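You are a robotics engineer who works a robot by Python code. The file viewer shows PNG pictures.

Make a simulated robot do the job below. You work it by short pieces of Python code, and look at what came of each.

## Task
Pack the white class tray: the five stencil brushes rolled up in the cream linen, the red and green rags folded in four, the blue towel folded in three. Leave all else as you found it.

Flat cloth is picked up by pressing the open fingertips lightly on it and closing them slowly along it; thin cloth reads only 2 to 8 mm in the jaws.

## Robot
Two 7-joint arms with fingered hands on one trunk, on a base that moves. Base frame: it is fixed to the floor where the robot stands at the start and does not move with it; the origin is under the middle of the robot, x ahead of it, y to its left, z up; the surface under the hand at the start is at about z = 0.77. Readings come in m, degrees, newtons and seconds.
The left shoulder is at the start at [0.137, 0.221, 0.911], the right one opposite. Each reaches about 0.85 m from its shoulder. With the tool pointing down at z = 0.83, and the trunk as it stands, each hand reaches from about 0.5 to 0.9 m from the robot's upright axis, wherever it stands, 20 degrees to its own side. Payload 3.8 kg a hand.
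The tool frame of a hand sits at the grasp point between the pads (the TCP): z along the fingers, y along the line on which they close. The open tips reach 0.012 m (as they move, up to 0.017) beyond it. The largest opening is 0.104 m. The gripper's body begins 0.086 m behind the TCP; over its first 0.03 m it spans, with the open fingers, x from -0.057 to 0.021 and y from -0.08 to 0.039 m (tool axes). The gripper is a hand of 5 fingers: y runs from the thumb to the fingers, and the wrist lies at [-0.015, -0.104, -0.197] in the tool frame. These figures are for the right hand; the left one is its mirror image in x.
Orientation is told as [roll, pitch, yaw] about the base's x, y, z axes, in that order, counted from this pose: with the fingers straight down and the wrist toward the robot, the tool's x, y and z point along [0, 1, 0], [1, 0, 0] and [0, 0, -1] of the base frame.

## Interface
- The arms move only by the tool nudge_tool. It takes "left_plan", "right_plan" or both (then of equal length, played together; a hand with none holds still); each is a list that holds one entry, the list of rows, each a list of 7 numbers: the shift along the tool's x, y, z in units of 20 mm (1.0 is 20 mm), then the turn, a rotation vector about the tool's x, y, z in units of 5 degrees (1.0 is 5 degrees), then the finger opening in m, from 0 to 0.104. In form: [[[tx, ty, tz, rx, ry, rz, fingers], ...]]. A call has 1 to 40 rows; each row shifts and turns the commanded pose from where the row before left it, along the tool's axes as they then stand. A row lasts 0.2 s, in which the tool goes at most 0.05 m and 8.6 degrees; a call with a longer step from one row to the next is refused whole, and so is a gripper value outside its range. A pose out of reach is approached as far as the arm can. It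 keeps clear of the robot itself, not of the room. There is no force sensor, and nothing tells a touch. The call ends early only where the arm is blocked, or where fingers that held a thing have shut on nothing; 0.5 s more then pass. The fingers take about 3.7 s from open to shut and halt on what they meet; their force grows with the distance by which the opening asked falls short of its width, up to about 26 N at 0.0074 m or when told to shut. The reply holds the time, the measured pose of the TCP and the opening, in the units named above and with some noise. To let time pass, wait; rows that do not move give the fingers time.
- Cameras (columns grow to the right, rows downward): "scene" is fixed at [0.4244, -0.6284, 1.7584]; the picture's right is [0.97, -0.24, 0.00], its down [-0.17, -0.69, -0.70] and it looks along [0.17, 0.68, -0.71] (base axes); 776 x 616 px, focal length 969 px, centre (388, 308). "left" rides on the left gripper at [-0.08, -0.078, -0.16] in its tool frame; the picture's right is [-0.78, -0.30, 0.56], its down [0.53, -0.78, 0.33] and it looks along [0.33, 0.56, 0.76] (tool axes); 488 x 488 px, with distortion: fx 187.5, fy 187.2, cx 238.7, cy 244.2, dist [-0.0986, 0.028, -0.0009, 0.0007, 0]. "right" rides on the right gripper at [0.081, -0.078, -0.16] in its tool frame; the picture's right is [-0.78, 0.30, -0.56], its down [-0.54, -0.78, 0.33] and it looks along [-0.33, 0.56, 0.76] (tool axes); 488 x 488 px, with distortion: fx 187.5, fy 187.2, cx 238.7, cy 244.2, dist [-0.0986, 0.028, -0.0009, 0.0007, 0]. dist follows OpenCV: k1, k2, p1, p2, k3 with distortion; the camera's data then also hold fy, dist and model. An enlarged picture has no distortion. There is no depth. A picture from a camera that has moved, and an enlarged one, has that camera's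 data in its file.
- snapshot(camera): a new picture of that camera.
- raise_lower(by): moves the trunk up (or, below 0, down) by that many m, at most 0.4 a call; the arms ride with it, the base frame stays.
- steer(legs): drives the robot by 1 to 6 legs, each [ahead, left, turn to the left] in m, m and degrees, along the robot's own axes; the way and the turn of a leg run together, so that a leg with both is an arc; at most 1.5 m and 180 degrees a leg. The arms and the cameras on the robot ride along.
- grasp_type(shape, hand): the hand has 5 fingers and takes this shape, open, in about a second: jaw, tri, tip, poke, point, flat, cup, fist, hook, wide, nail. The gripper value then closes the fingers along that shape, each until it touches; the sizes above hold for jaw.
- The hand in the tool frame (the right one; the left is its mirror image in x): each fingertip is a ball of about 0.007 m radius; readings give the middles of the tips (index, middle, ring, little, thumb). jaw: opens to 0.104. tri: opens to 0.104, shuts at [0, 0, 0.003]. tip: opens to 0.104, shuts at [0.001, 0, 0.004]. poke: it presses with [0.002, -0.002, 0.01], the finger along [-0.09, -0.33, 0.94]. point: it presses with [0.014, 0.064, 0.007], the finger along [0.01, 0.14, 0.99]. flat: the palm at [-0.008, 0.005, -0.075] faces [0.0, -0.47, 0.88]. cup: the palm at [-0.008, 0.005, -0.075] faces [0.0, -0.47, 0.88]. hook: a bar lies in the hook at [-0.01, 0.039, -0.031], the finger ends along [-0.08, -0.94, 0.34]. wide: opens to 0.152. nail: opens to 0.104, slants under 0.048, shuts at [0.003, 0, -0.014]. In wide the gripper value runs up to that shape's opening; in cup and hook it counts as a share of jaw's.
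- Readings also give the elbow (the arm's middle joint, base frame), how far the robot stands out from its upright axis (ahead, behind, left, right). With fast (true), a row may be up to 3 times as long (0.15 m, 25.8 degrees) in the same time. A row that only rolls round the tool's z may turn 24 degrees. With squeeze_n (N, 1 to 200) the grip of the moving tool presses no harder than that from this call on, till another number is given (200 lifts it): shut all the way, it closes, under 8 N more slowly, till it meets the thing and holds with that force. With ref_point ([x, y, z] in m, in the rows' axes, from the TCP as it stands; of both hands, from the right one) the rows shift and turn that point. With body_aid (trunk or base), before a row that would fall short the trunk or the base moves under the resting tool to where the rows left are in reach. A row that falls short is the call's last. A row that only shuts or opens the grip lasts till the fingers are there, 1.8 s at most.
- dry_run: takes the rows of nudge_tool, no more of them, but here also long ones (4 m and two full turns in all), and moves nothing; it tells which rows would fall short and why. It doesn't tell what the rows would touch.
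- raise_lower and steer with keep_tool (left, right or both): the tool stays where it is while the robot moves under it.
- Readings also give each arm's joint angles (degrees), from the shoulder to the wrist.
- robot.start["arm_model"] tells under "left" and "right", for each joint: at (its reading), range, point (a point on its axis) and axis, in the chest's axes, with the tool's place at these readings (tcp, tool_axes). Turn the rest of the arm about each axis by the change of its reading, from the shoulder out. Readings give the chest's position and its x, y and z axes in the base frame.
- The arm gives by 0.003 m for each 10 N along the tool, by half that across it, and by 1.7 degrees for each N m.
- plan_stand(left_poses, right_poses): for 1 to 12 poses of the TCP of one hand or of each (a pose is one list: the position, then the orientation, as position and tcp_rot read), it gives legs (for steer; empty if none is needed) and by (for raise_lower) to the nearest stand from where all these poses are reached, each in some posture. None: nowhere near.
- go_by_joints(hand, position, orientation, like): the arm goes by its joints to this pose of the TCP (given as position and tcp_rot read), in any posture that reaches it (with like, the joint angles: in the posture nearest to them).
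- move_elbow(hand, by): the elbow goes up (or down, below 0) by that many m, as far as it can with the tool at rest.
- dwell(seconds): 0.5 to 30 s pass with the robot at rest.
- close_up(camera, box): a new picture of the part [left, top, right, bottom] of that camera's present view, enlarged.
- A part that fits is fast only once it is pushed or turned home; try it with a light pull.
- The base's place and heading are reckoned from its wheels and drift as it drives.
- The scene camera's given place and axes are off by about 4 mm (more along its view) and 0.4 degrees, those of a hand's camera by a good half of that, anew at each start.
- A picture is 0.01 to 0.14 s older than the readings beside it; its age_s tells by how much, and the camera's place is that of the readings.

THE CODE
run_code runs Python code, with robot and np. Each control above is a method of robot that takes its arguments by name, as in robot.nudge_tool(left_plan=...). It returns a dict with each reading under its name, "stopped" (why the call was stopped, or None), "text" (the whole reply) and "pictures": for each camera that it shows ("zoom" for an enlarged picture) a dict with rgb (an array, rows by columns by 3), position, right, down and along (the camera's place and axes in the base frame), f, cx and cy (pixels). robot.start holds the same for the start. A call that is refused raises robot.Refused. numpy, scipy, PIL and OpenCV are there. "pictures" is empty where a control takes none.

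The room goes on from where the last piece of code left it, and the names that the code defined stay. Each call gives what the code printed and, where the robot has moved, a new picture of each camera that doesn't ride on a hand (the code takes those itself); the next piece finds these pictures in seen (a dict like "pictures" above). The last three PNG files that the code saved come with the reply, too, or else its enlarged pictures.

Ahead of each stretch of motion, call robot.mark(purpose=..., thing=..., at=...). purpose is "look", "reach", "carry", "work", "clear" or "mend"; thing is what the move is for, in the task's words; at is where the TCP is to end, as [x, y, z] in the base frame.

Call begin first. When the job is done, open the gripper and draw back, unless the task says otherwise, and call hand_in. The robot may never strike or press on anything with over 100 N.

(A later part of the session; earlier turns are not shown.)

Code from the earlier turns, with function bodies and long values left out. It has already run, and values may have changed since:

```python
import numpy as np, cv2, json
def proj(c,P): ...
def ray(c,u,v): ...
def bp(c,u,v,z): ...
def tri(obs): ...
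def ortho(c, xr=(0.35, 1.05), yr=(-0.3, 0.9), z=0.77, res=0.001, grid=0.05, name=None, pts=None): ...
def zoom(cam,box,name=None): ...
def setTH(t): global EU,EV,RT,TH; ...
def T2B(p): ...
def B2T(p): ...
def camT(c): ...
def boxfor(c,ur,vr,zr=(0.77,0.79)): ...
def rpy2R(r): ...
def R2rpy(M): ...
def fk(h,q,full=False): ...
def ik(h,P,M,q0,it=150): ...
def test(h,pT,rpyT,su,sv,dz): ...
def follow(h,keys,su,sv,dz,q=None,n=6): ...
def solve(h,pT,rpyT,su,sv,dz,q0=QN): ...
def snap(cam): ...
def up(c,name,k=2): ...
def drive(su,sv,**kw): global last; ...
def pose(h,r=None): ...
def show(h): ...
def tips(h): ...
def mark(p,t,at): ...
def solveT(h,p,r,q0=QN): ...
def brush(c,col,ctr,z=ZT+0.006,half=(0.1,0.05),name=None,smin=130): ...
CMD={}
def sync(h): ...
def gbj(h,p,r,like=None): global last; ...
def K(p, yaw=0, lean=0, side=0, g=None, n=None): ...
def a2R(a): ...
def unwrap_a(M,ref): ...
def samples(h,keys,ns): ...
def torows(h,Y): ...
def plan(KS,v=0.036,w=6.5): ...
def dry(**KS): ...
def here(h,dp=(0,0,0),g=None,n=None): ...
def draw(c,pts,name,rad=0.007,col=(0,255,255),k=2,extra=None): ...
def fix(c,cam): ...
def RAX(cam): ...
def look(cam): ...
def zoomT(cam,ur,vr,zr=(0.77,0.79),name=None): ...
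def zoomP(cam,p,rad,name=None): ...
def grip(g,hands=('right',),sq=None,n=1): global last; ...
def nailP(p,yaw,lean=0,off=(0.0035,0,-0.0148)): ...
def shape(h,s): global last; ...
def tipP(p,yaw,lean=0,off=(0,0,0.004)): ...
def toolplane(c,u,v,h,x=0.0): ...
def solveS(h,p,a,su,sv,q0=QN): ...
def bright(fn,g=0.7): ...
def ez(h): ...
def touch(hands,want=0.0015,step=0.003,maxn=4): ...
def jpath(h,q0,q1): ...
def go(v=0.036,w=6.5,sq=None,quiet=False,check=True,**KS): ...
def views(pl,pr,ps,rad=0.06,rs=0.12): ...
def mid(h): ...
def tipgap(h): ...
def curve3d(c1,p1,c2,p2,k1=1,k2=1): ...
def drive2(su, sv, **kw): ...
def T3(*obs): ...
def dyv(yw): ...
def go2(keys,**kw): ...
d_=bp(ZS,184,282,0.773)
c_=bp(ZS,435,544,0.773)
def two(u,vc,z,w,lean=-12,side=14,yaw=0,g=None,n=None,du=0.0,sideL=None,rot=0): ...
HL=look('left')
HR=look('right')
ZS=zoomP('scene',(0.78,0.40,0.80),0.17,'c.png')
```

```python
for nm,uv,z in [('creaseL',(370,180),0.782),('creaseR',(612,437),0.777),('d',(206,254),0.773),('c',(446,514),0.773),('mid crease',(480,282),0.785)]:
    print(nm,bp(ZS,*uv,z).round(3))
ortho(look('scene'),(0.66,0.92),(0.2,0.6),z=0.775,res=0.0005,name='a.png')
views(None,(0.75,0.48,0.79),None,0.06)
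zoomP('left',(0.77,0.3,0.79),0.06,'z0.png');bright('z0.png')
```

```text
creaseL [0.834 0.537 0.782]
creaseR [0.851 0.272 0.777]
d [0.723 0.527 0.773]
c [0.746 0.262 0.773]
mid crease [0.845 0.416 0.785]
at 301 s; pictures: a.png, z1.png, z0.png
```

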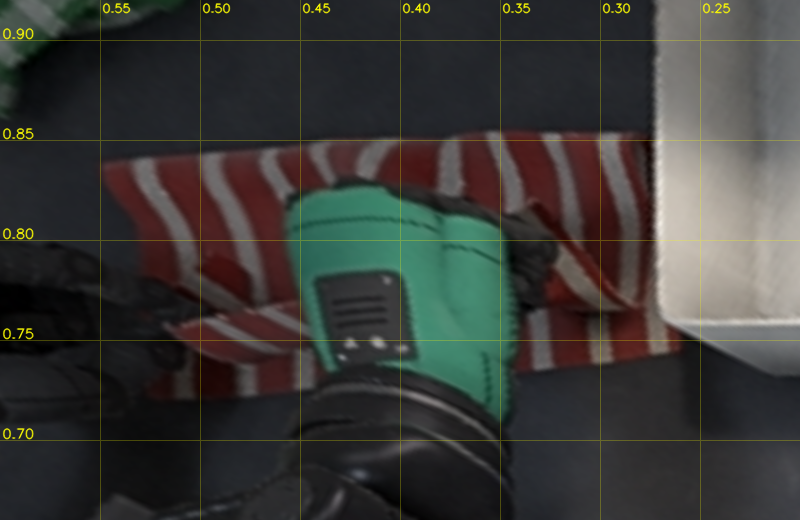

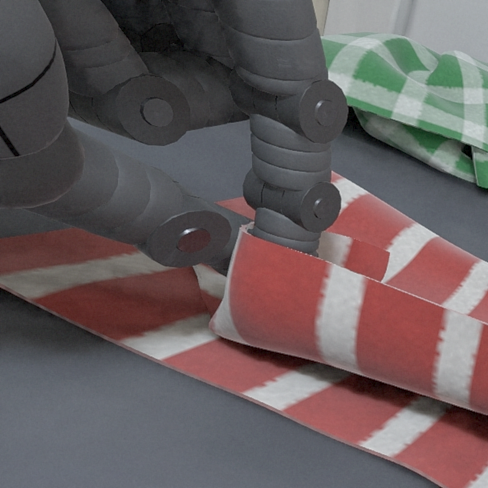

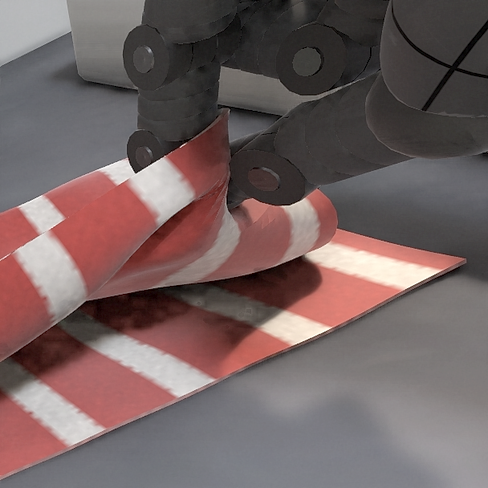

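```python
mark('work','red rag',(0.79,0.31,0.803))
go2([two(0.79,0.396,0.85,0.165,lean=-30,du=-0.02,side=9,sideL=14,rot=5),two(0.85,0.403,0.868,0.165,lean=-30,du=-0.022,side=9,sideL=14,rot=5),two(0.812,0.397,0.842,0.165,lean=-32,du=-0.026,side=9,sideL=14,rot=5),two(0.779,0.391,0.803,0.165,lean=-33,du=-0.026,side=9,sideL=14,rot=5)],v=0.022)
HL=look('left');HR=look('right');up(HL,'a.png');up(HR,'b.png')
ZS=zoomP('scene',(0.78,0.40,0.80),0.17,'c.png')
```

```text
left [0.7696 0.4744 0.8065] [-14.  -33.    5.2] gap 0.0037 q [28.4, 34.8, -40.7, 114.4, -15.5, -50.7, 68.8] elbow [0.34 0.75 0.86] t 303.5
   err mm [-1.4  0.9 -1.5] rows 12
right [0.7915 0.3088 0.8036] [  9.3 -32.9   5. ] gap 0.0024 q [77.3, 45.0, -94.3, 107.6, -9.8, -50.9, 101.6] elbow [ 0.45 -0.03  1.  ] t 303.5
   err mm [-0.5  0.3  0.6] rows 12
at 304 s; pictures: scene, a.png, b.png, c.png
```

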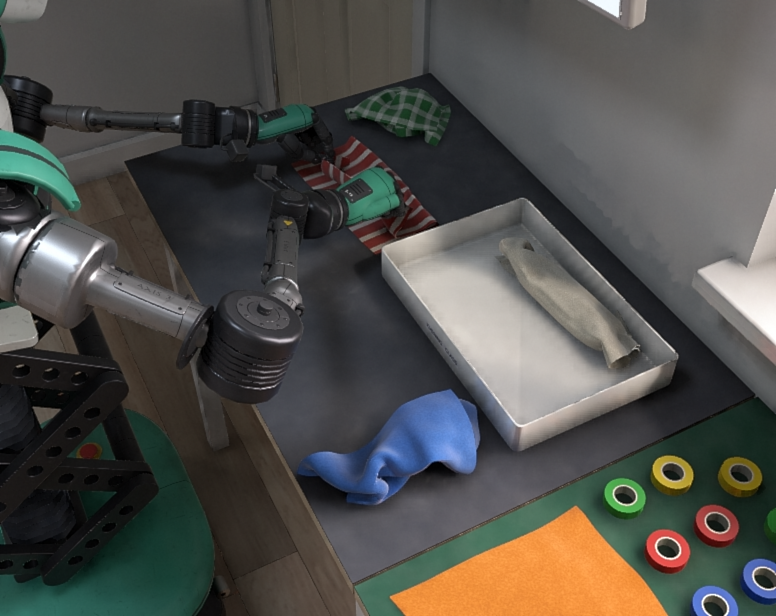

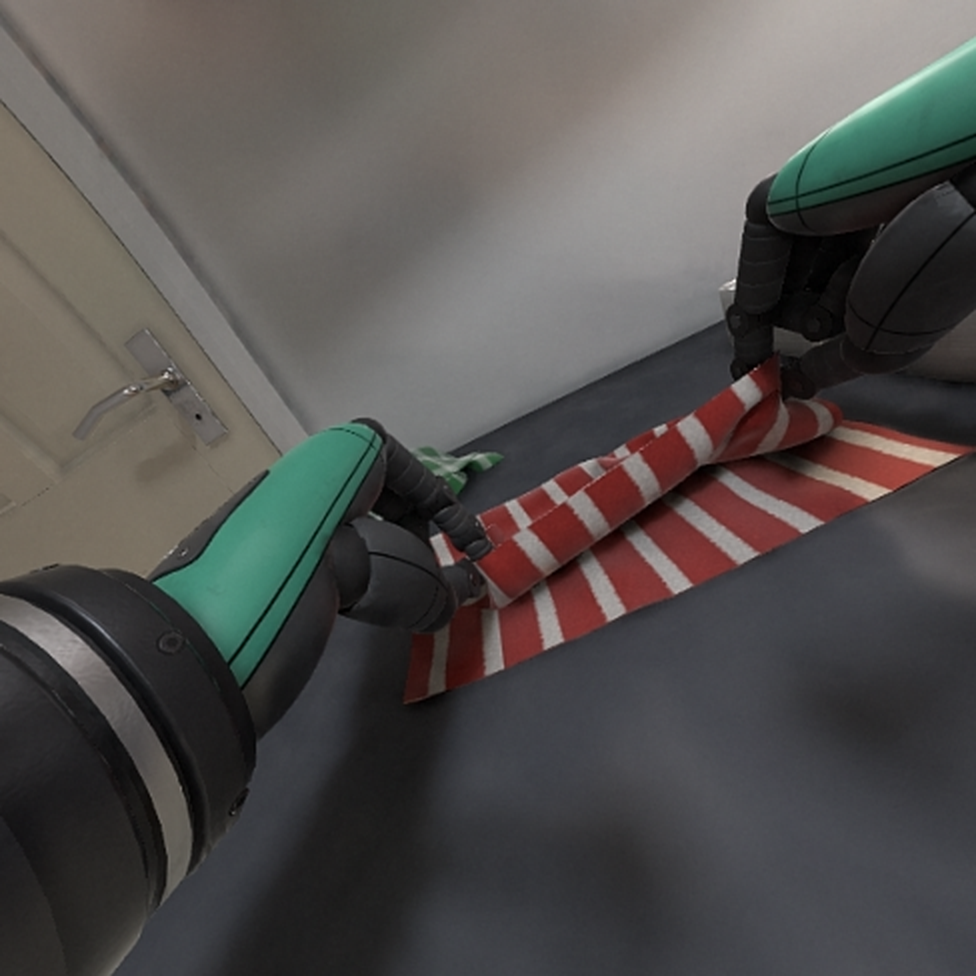

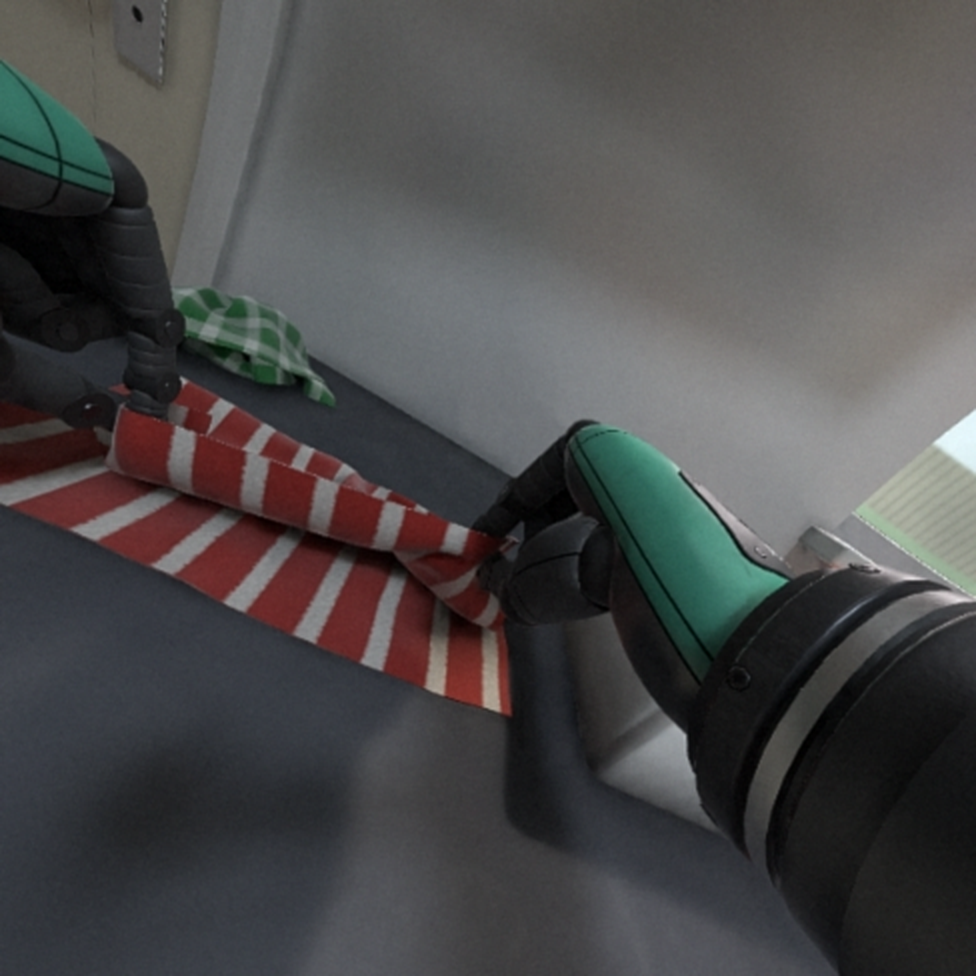

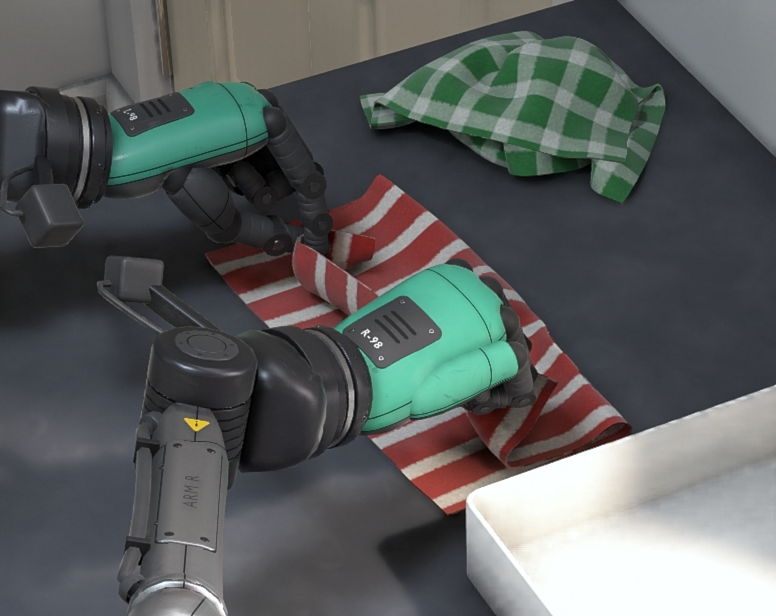

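```python
mark('clear','red rag',(0.70,0.27,0.86))
kw=dict(du=-0.026,side=9,sideL=14,rot=5)
go2([two(0.777,0.391,0.804,0.166,lean=-33,g=0.012,n=2,**kw),two(0.772,0.391,0.804,0.169,lean=-32,g=0.026,n=3,**kw),two(0.735,0.392,0.803,0.205,lean=-30,g=0.03,n=4,**kw),two(0.705,0.392,0.825,0.235,lean=-24,g=0.04,n=2,**kw),two(0.70,0.392,0.87,0.25,lean=-15,g=0.048,n=2,**kw)])
HL=look('left');HR=look('right');up(HL,'a.png');up(HR,'b.png')
ZS=zoomP('scene',(0.78,0.40,0.80),0.17,'c.png')
```

```text
left [0.6907 0.5179 0.8739] [-14.1 -14.9   5. ] gap 0.0462 q [32.1, 49.4, -30.8, 133.8, 20.8, -73.6, 61.9] elbow [0.34 0.81 0.92] t 306.6
   err mm [-1.3  0.9 -1.1] rows 13
right [0.7126 0.2674 0.8702] [  9.1 -14.9   4.9] gap 0.0473 q [90.9, 59.6, -91.8, 126.7, 30.5, -58.1, 81.5] elbow [ 0.42 -0.08  1.07] t 306.6
   err mm [-0.4  0.4  0.2] rows 13
at 307 s; pictures: scene, a.png, b.png, c.png
```

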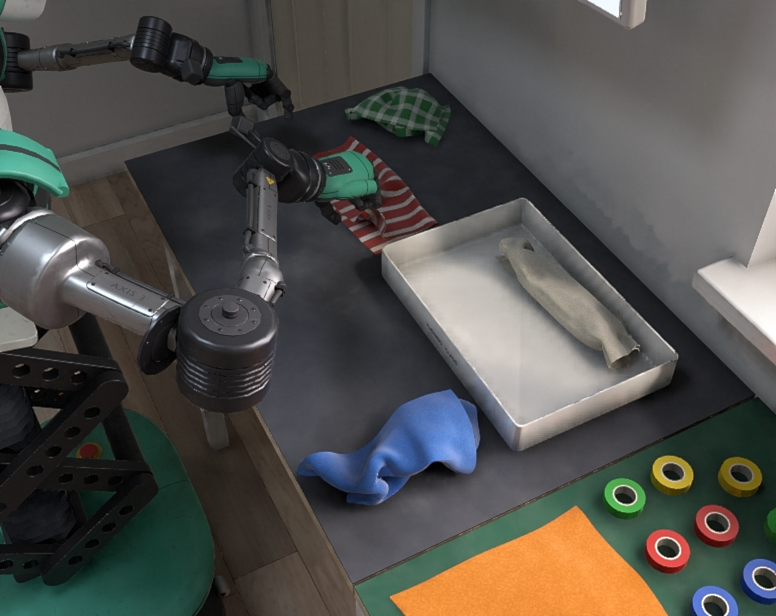

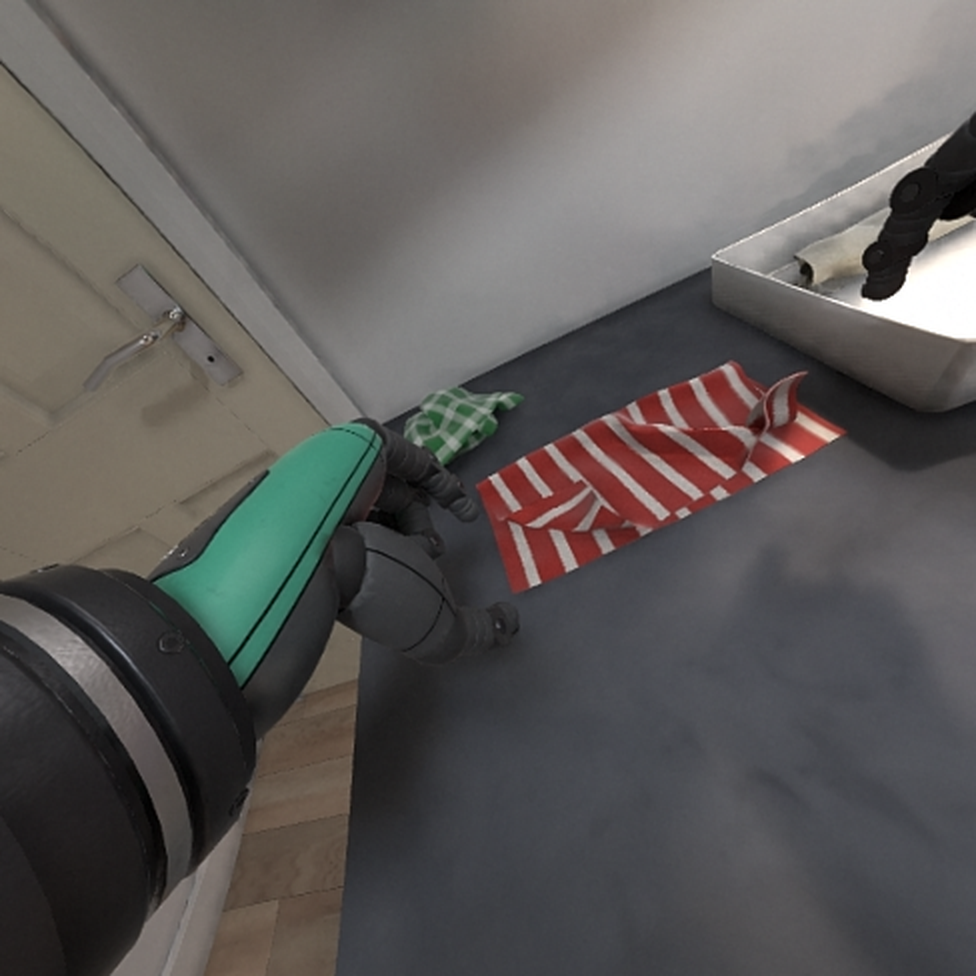

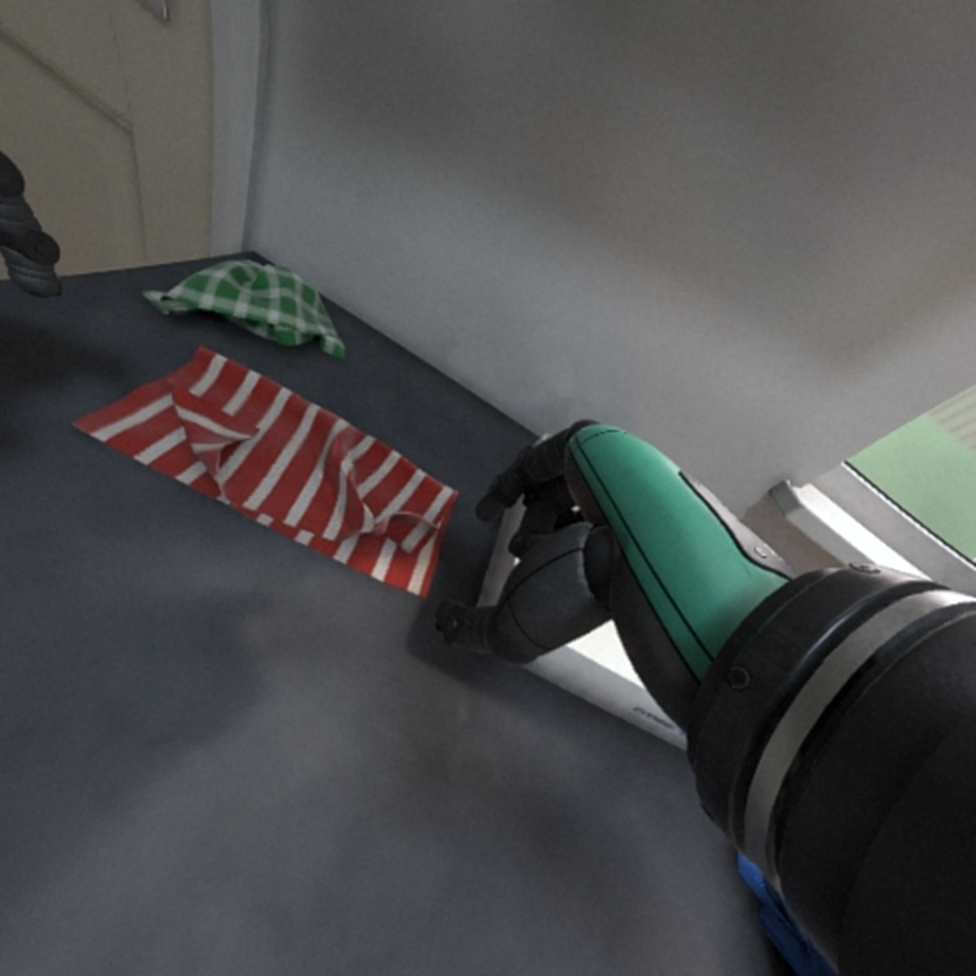

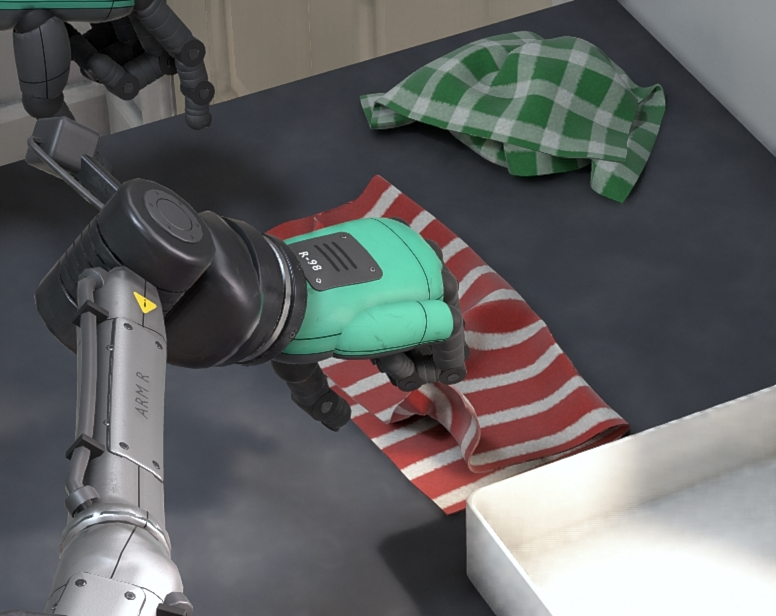

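```python
ZL=zoomP('left',(0.77,0.47,0.78),0.075);ZR=zoomP('right',(0.77,0.47,0.78),0.075)
up(ZL,'z0.png');bright('z0.png');up(ZR,'z1.png');bright('z1.png')
ortho(HL,(0.68,0.90),(0.22,0.58),z=0.778,res=0.0004,name='z2.png')
```

```text
at 307 s; pictures: z0.png, z1.png, z2.png
```

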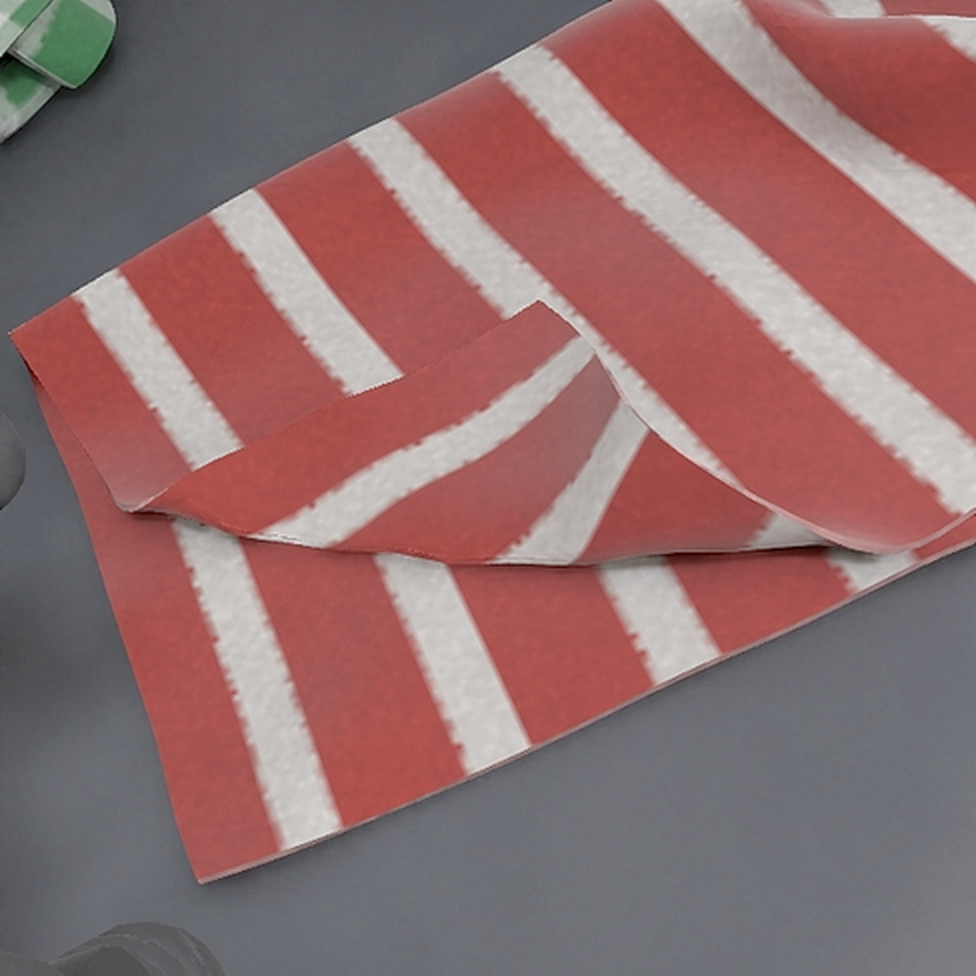

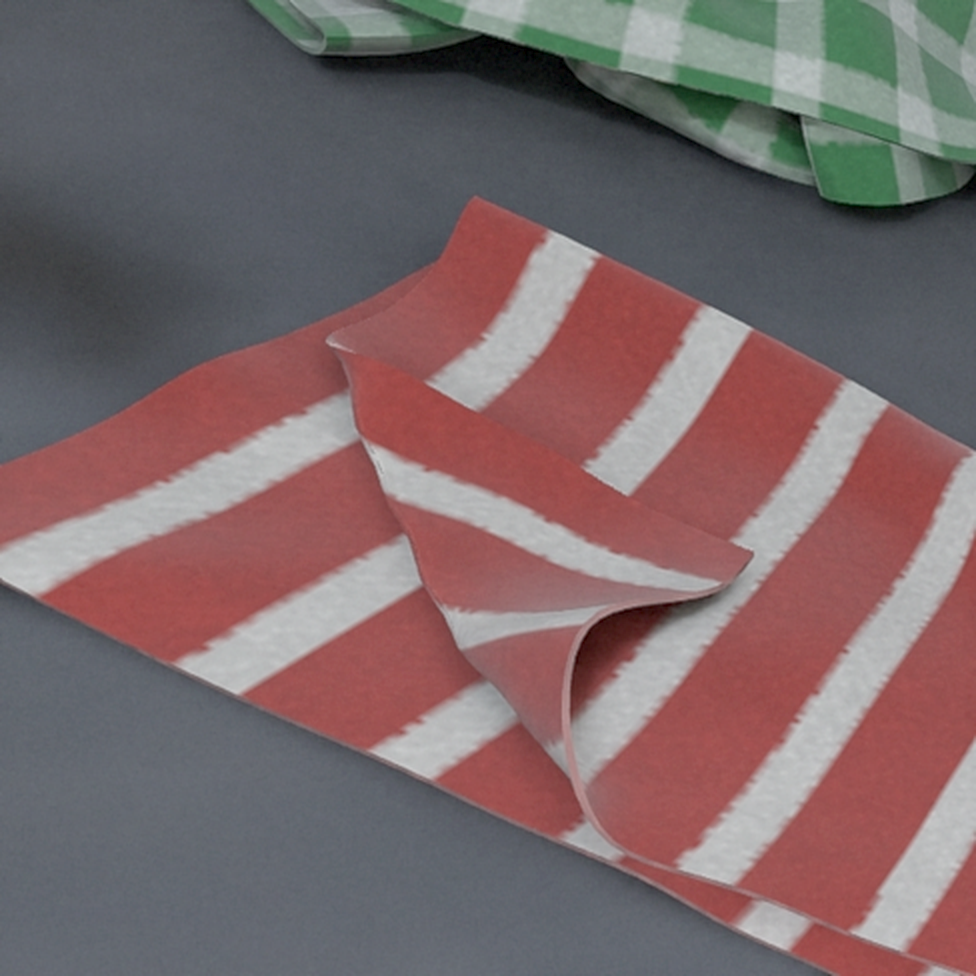

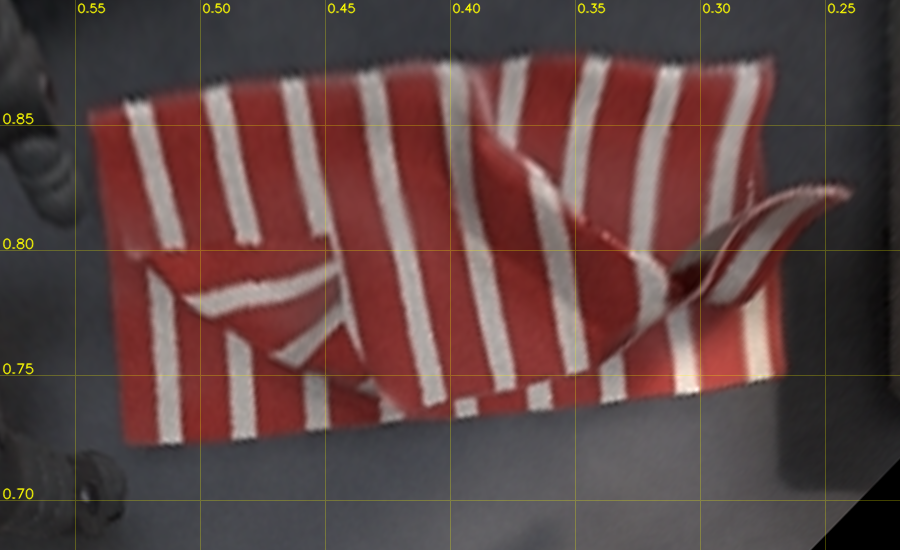

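```python
ZL2=zoomP('left',(0.785,0.31,0.785),0.075);ZR2=zoomP('right',(0.785,0.31,0.785),0.075)
up(ZL2,'z0.png');bright('z0.png');up(ZR2,'z1.png');bright('z1.png')
ortho(HR,(0.68,0.90),(0.22,0.58),z=0.773,res=0.0004,name='z2.png')
```

```text
at 307 s; pictures: z0.png, z1.png, z2.png
```

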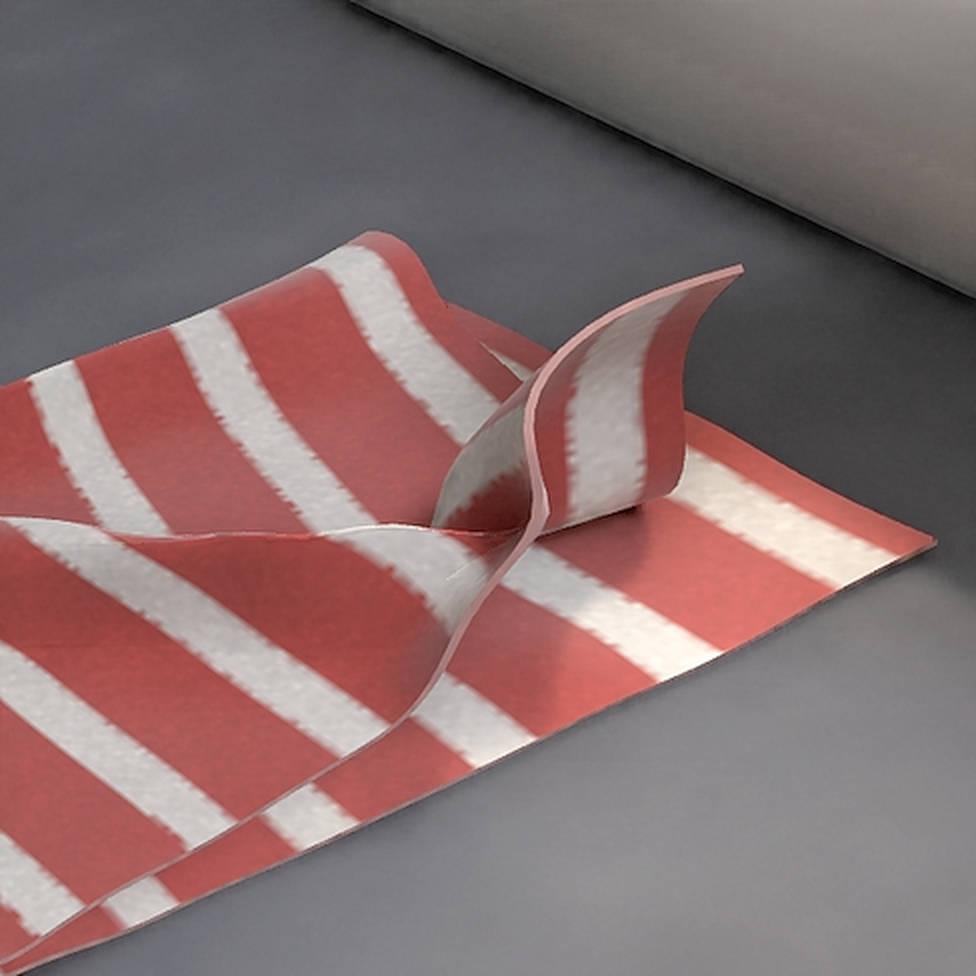

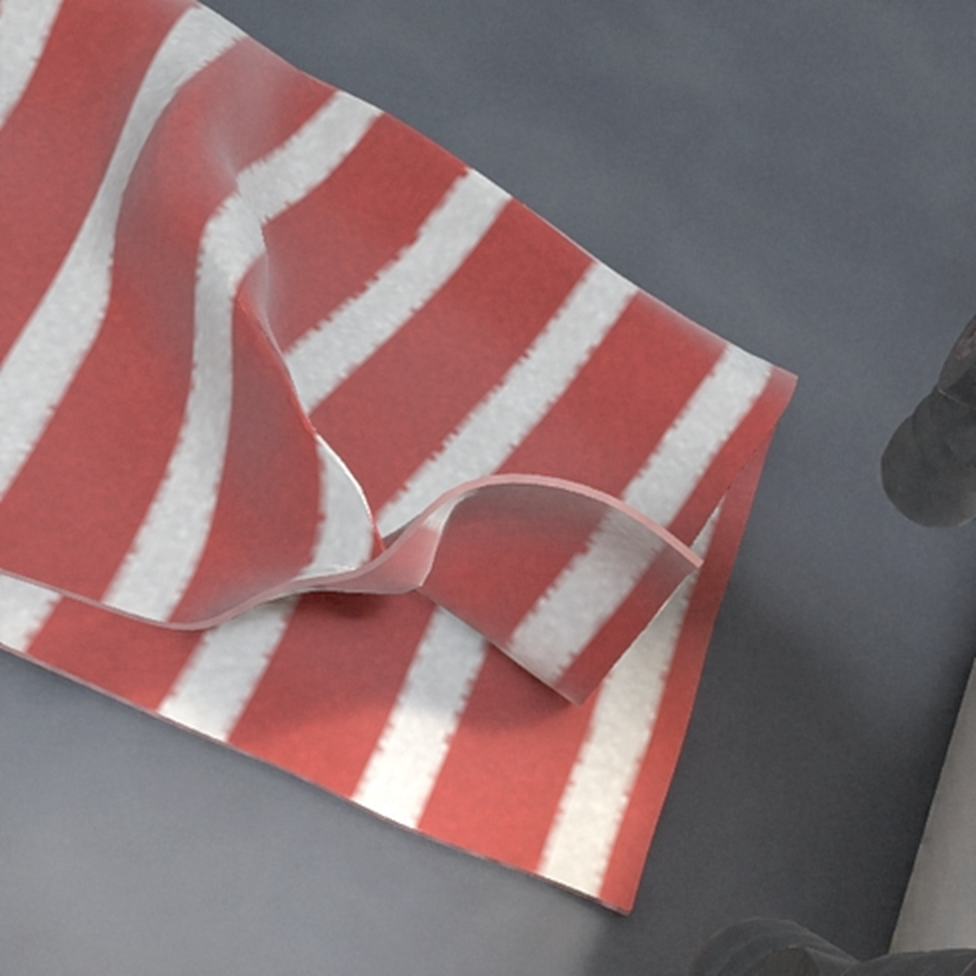

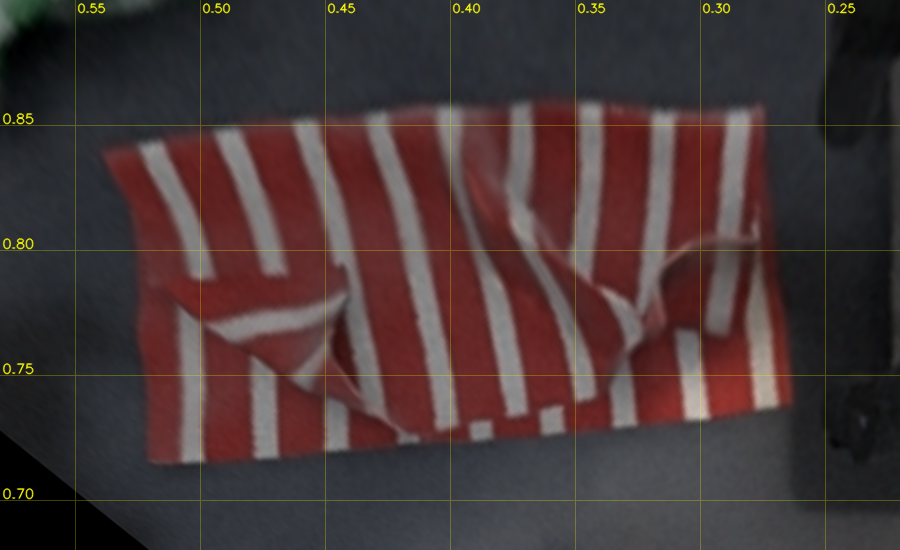

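```python
for nm,l,r in [('hem2',(497,760),(208,680)),('hem3',(686,667),(402,765)),('a',(538,299),(753,552)),('s1',(590,345),(712,590)),('s2',(635,412),(600,615)),('s3',(778,512),(565,760)),('sharp',(130,511),(327,341)),('s4',(965,520),(708,875))]:
    print(nm,*T3((ZL,*l,2),(ZR,*r,2)))
for nm,l,r in [('c',(935,542),(632,911)),('b',(742,268),(698,563)),('base',(672,492),(580,705)),('hem8',(688,665),(387,812)),('s8top',(535,400),(455,490))]:
    print(nm,*T3((ZL2,*l,2),(ZR2,*r,2)))
print(robot.start['arm_model']['right'] if False else [j['range'] for j in robot.start['arm_model']['right']['joints']] if 'joints' in robot.start['arm_model']['right'] else robot.start['arm_model']['right'].keys())
```

```text
hem2 [0.7286 0.4826 0.7617] [0.005 0.005]
hem3 [0.7308 0.4515 0.7645] [0.0052 0.0052]
a [0.8074 0.4475 0.7675] [0.0065 0.0065]
s1 [0.7901 0.4435 0.7712] [0.006 0.006]
s2 [0.7615 0.4434 0.7855] [0.0058 0.0058]
s3 [0.7402 0.4308 0.7771] [0.0067 0.0067]
sharp [0.7979 0.5287 0.7667] [0.0059 0.0059]
s4 [0.7416 0.4059 0.761 ] [0.0044 0.0044]
c [0.7463 0.2619 0.7713] [0.0059 0.0059]
b [0.7681 0.2832 0.8212] [0.0061 0.0061]
base [0.7707 0.2834 0.7759] [0.0062 0.0062]
hem8 [0.7417 0.3007 0.7697] [0.0059 0.0059]
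s8top [0.7595 0.3171 0.8195] [0.0069 0.0069]
dict_keys(['at', 'range', 'point', 'axis', 'slides', 'tcp', 'tool_axes'])
at 307 s; pictures: none, as the robot has not moved
```

```python
for h in ('left','right'):
    P,M=pose(h)[0],CMD[h][1]
    print(h,((tips(h)-P)@M).round(4))
print(robot.start['arm_model']['right']['range'])
def idxK(h,p,side=0,lean=0,yaw=0,g=0.07,n=None):
    off=np.array([0.001 if h=='right' else -0.001,g/2+0.0075,0.004])
    return K(np.array(p)-a2R([side,lean,yaw])@off,yaw=yaw,lean=lean,side=side,g=g,n=n)
o=dict(side=0,lean=12,yaw=42,g=0.07)
RK=[idxK('right',(0.80,0.315,0.865),**o),idxK('right',(0.803,0.318,0.80),**o),idxK('right',(0.797,0.316,0.783),**o),idxK('right',(0.772,0.303,0.783),**o),idxK('right',(0.728,0.272,0.782),**o),idxK('right',(0.715,0.265,0.80),**o)]
dry(right=RK)
for k in RK: print(k['p'].round(3),solveT('right',k['p'],k['a']))
o=dict(side=16,lean=12,yaw=0,g=0.07)
LK=[idxK('left',(0.775,0.42,0.84),**o),idxK('left',(0.772,0.42,0.787),**o),idxK('left',(0.768,0.468,0.787),**o),idxK('left',(0.715,0.54,0.787),**o)]
dry(left=LK)
for k in LK: print(k['p'].round(3),solveT('left',k['p'],k['a']))
```

```text
left [[-0.0005  0.0317  0.0038]
 [ 0.0079 -0.0037 -0.0465]
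 [ 0.0249 -0.0064 -0.0553]
 [ 0.0372 -0.0078 -0.0621]
 [ 0.0004 -0.032   0.0027]]
right [[ 0.0001  0.0305  0.0036]
 [-0.0094 -0.0037 -0.0476]
 [-0.0254 -0.0073 -0.055 ]
 [-0.0365 -0.0089 -0.0616]
 [ 0.0001 -0.0313  0.0035]]
[[-66.0, 170.0], [-23.0, 147.0], [-147.0, 147.0], [2.0, 144.0], [-164.0, 164.0], [-115.0, 115.0], [-172.0, 172.0]]
15 rows: every row is in reach
right fingertips at the last pose, as now bent (base frame): [[0.629, 0.413, 0.803], [0.623, 0.389, 0.86], [0.635, 0.379, 0.868], [0.644, 0.372, 0.875], [0.594, 0.363, 0.817]]
[0.77  0.287 0.878] (array([ 90.,  35., -75.,  85.,  77., -73.,   7.]), 0, 42, array([0.5 , 0.01, 1.05]))
[0.773 0.29  0.813] (array([ 81.,  33., -73.,  83.,  70., -69.,   5.]), 0, 46, array([0.49, 0.02, 1.02]))
[0.767 0.288 0.796] (array([ 79.,  34., -73.,  84.,  69., -67.,   5.]), 0, 48, array([0.49, 0.02, 1.01]))
[0.742 0.275 0.796] (array([ 77.,  39., -72.,  92.,  68., -67.,   8.]), 0, 48, array([ 0.47, -0.01,  1.01]))
[0.698 0.244 0.795] (array([ 73.,  49., -71., 104.,  68., -67.,  10.]), 0, 40, array([ 0.44, -0.05,  1.01]))
[0.685 0.237 0.813] (array([ 75.,  52., -71., 108.,  70., -68.,  12.]), 0, 36, array([ 0.43, -0.06,  1.02]))
14 rows: every row is in reach
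left fingertips at the last pose, as now bent (base frame): [[0.559, 0.69, 0.789], [0.538, 0.678, 0.846], [0.534, 0.692, 0.859], [0.533, 0.701, 0.869], [0.5, 0.675, 0.803]]
[0.734 0.42  0.853] (array([103.,  21., -97.,  90.,  63., -87.,  65.]), 0, 28, array([0.53, 0.67, 1.1 ]))
[0.731 0.42  0.8  ] (array([ 94.,  21., -95.,  89.,  55., -86.,  66.]), 0, 29, array([0.53, 0.67, 1.06]))
[0.727 0.468 0.8  ] (array([ 93.,  30., -94.,  96.,  53., -86.,  63.]), 0, 29, array([0.51, 0.72, 1.06]))
[0.674 0.54  0.8  ] (array([ 89.,  47., -92., 114.,  49., -87.,  63.]), 0, 28, array([0.46, 0.79, 1.05]))
at 307 s; pictures: scene
```

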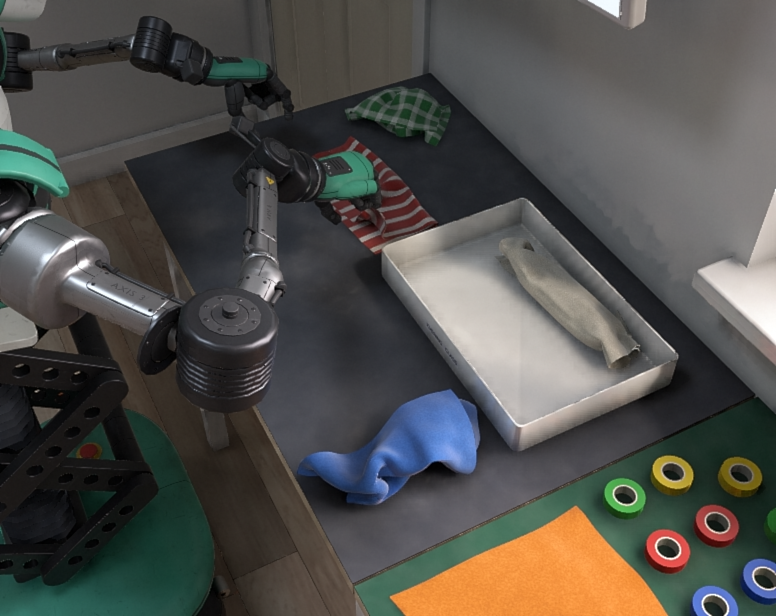

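```python
mark('work','red rag',RK[-2]['p'])
RK2=RK[:2]+[dict(RK[2],n=2),dict(RK[3],n=3),dict(RK[4],n=5),K((0.675,0.215,0.83),yaw=50,lean=6,g=0.06),K((0.69,0.17,0.90),yaw=62,lean=0,g=0.05)]
go(right=RK2,v=0.03)
HL=look('left');HR=look('right');up(HR,'b.png')
ZL2=zoomP('left',(0.785,0.32,0.785),0.085);up(ZL2,'a.png');bright('a.png')
ZS=zoomP('scene',(0.78,0.40,0.80),0.17,'c.png')
```

```text
right [0.6903 0.1705 0.9001] [-0.2 -0.1 62.1] gap 0.0486 q [99.3, 69.1, -87.8, 107.2, 106.3, -57.0, -29.3] elbow [ 0.38 -0.11  1.1 ] t 312.4
   err mm [0.3 0.5 0.1] rows 26
at 312 s; pictures: scene, b.png, a.png, c.png
```

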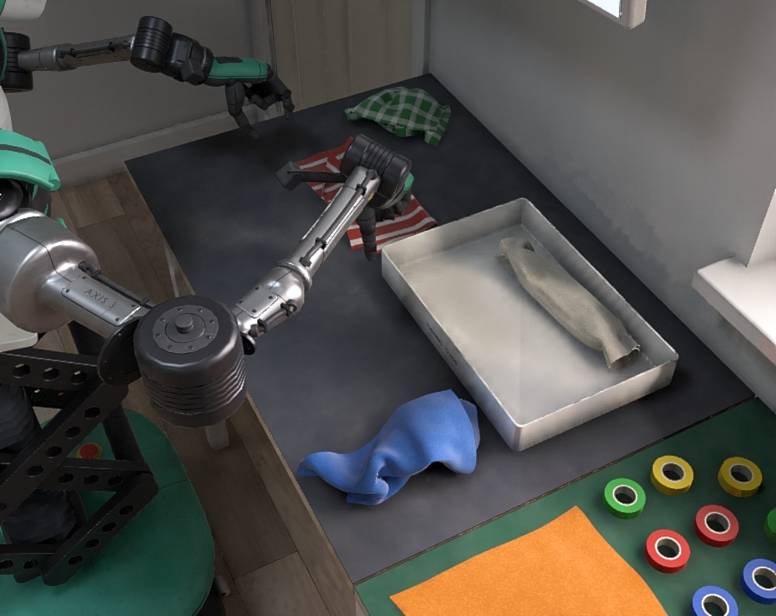

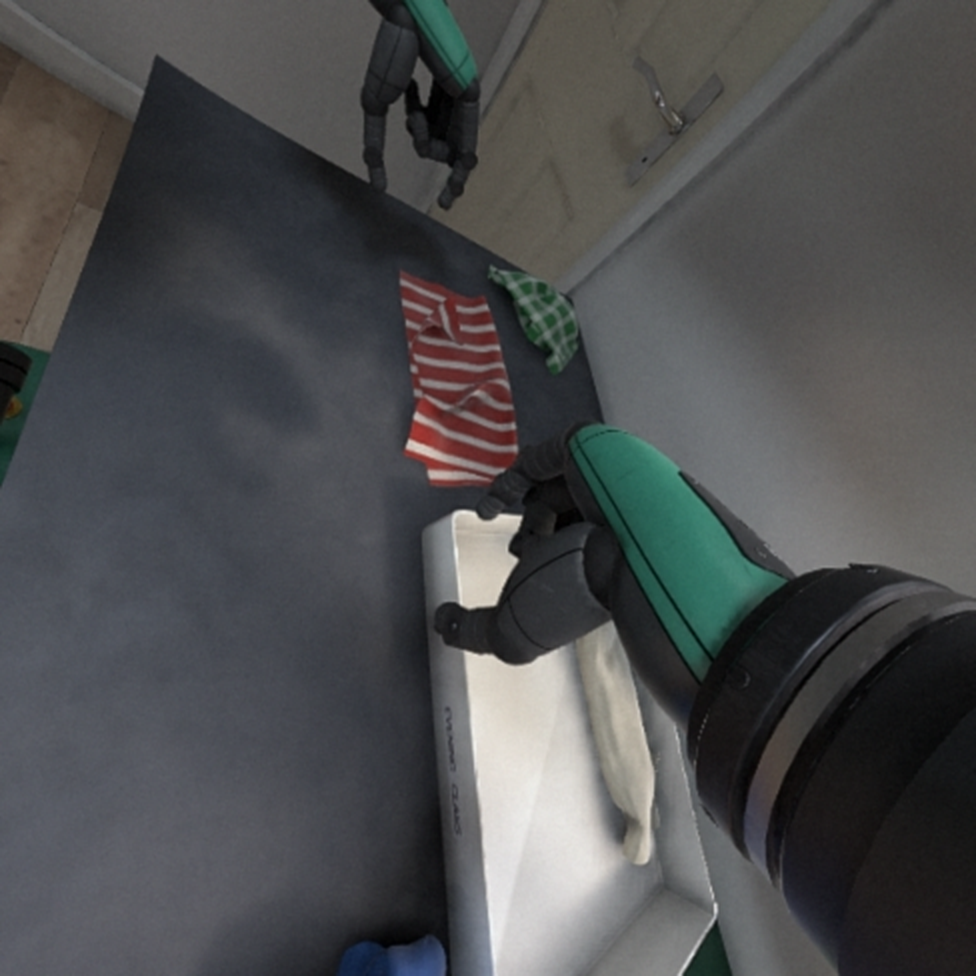

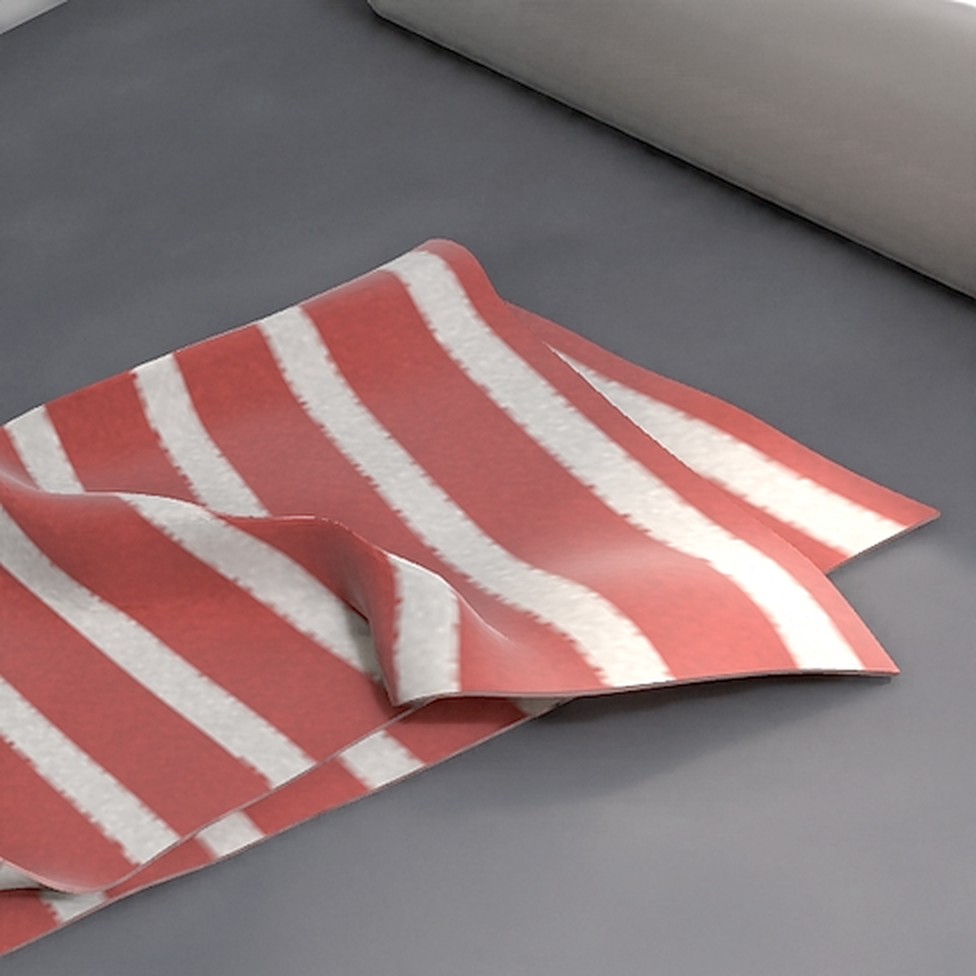

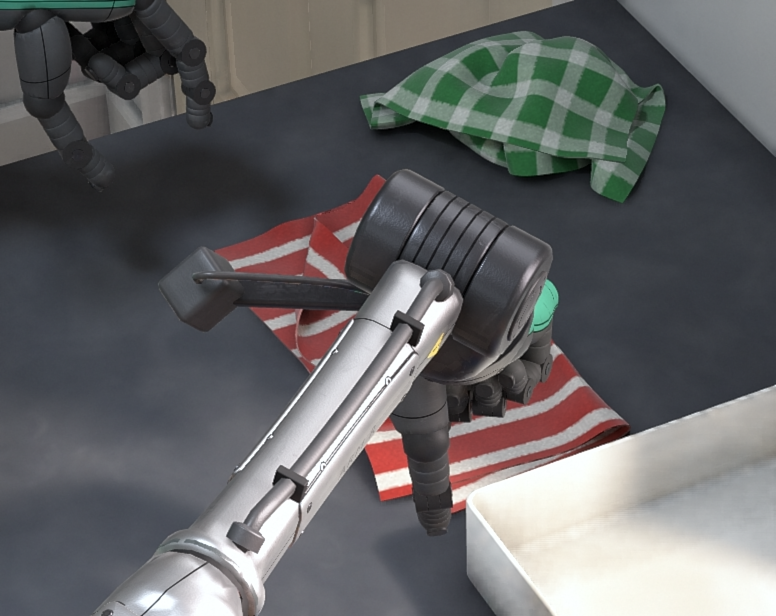

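```python
o=dict(side=16,lean=12,yaw=0,g=0.07)
mark('work','red rag',LK[1]['p'])
go(left=[idxK('left',(0.765,0.43,0.845),side=10,lean=8,yaw=2,g=0.07),idxK('left',(0.769,0.415,0.805),**o),idxK('left',(0.768,0.42,0.789),n=2,**o)])
print(tips('left')[[0,4]])
views((0.765,0.44,0.785),(0.765,0.44,0.785),(0.765,0.44,0.785),0.07,0.08)
```

```text
left [0.7266 0.4214 0.8006] [15.7 12.1 -0. ] gap 0.0724 q [63.2, 14.4, -57.8, 90.8, 22.0, -103.4, 44.9] elbow [0.48 0.65 0.93] t 314.8
   err mm [-0.6  1.5 -1.3] rows 10
[[0.76669724 0.42235865 0.78804627]
 [0.685303   0.42206593 0.80719706]]
at 315 s; pictures: scene, z0.png, z1.png, z2.png
```

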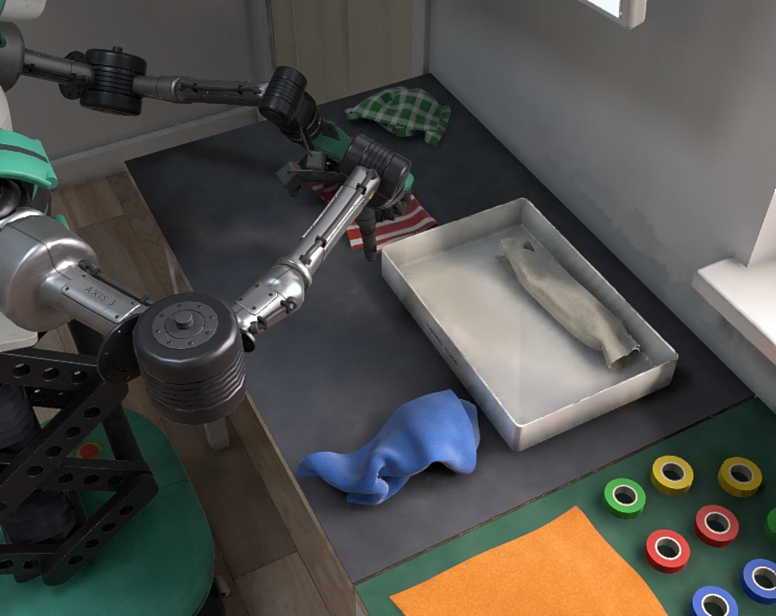

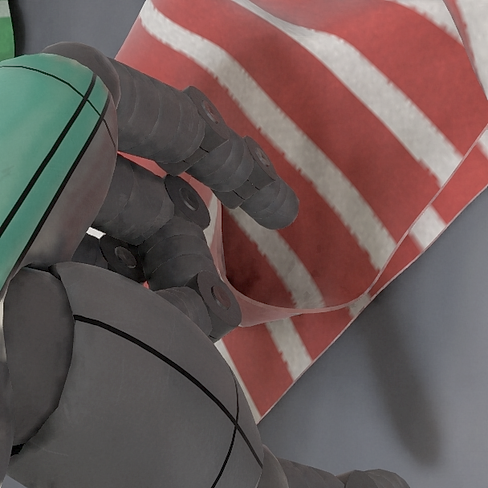

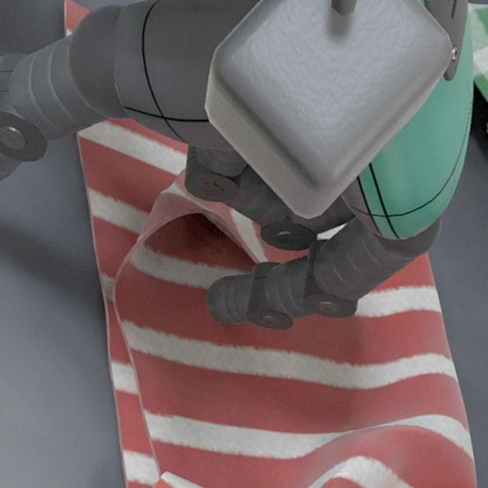

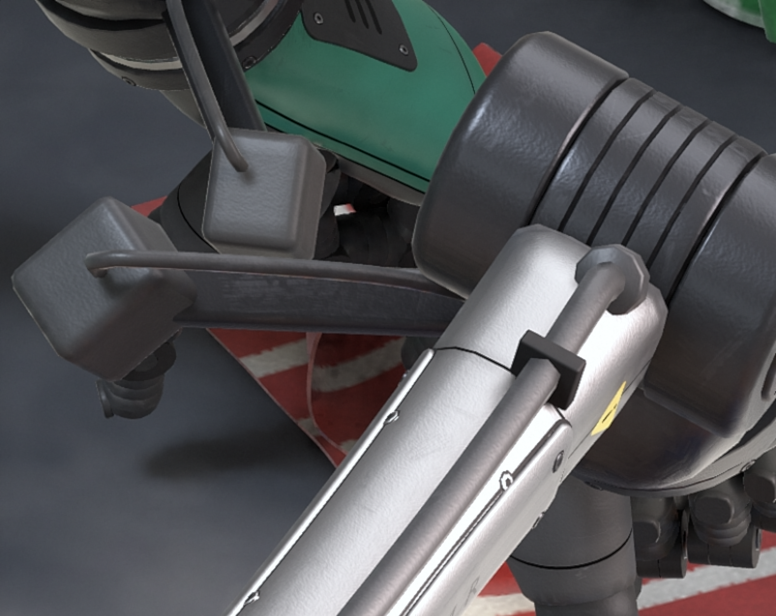

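```python
mark('work','red rag',(0.675,0.547,0.80))
go(left=[idxK('left',(0.767,0.462,0.789),n=4,**o),idxK('left',(0.752,0.497,0.789),n=4,**o),idxK('left',(0.728,0.528,0.788),n=4,**o),idxK('left',(0.712,0.549,0.789),n=2,**o)])
views((0.765,0.50,0.78),(0.765,0.48,0.78),(0.765,0.48,0.78),0.09,0.1)
```

```text
left [0.6706 0.5494 0.801 ] [15.8 11.9 -0. ] gap 0.0724 q [52.1, 39.5, -49.7, 115.8, 28.6, -102.8, 43.2] elbow [0.42 0.77 0.93] t 318.1
   err mm [-0.7  0.6 -0.9] rows 14
at 318 s; pictures: scene, z0.png, z1.png, z2.png
```

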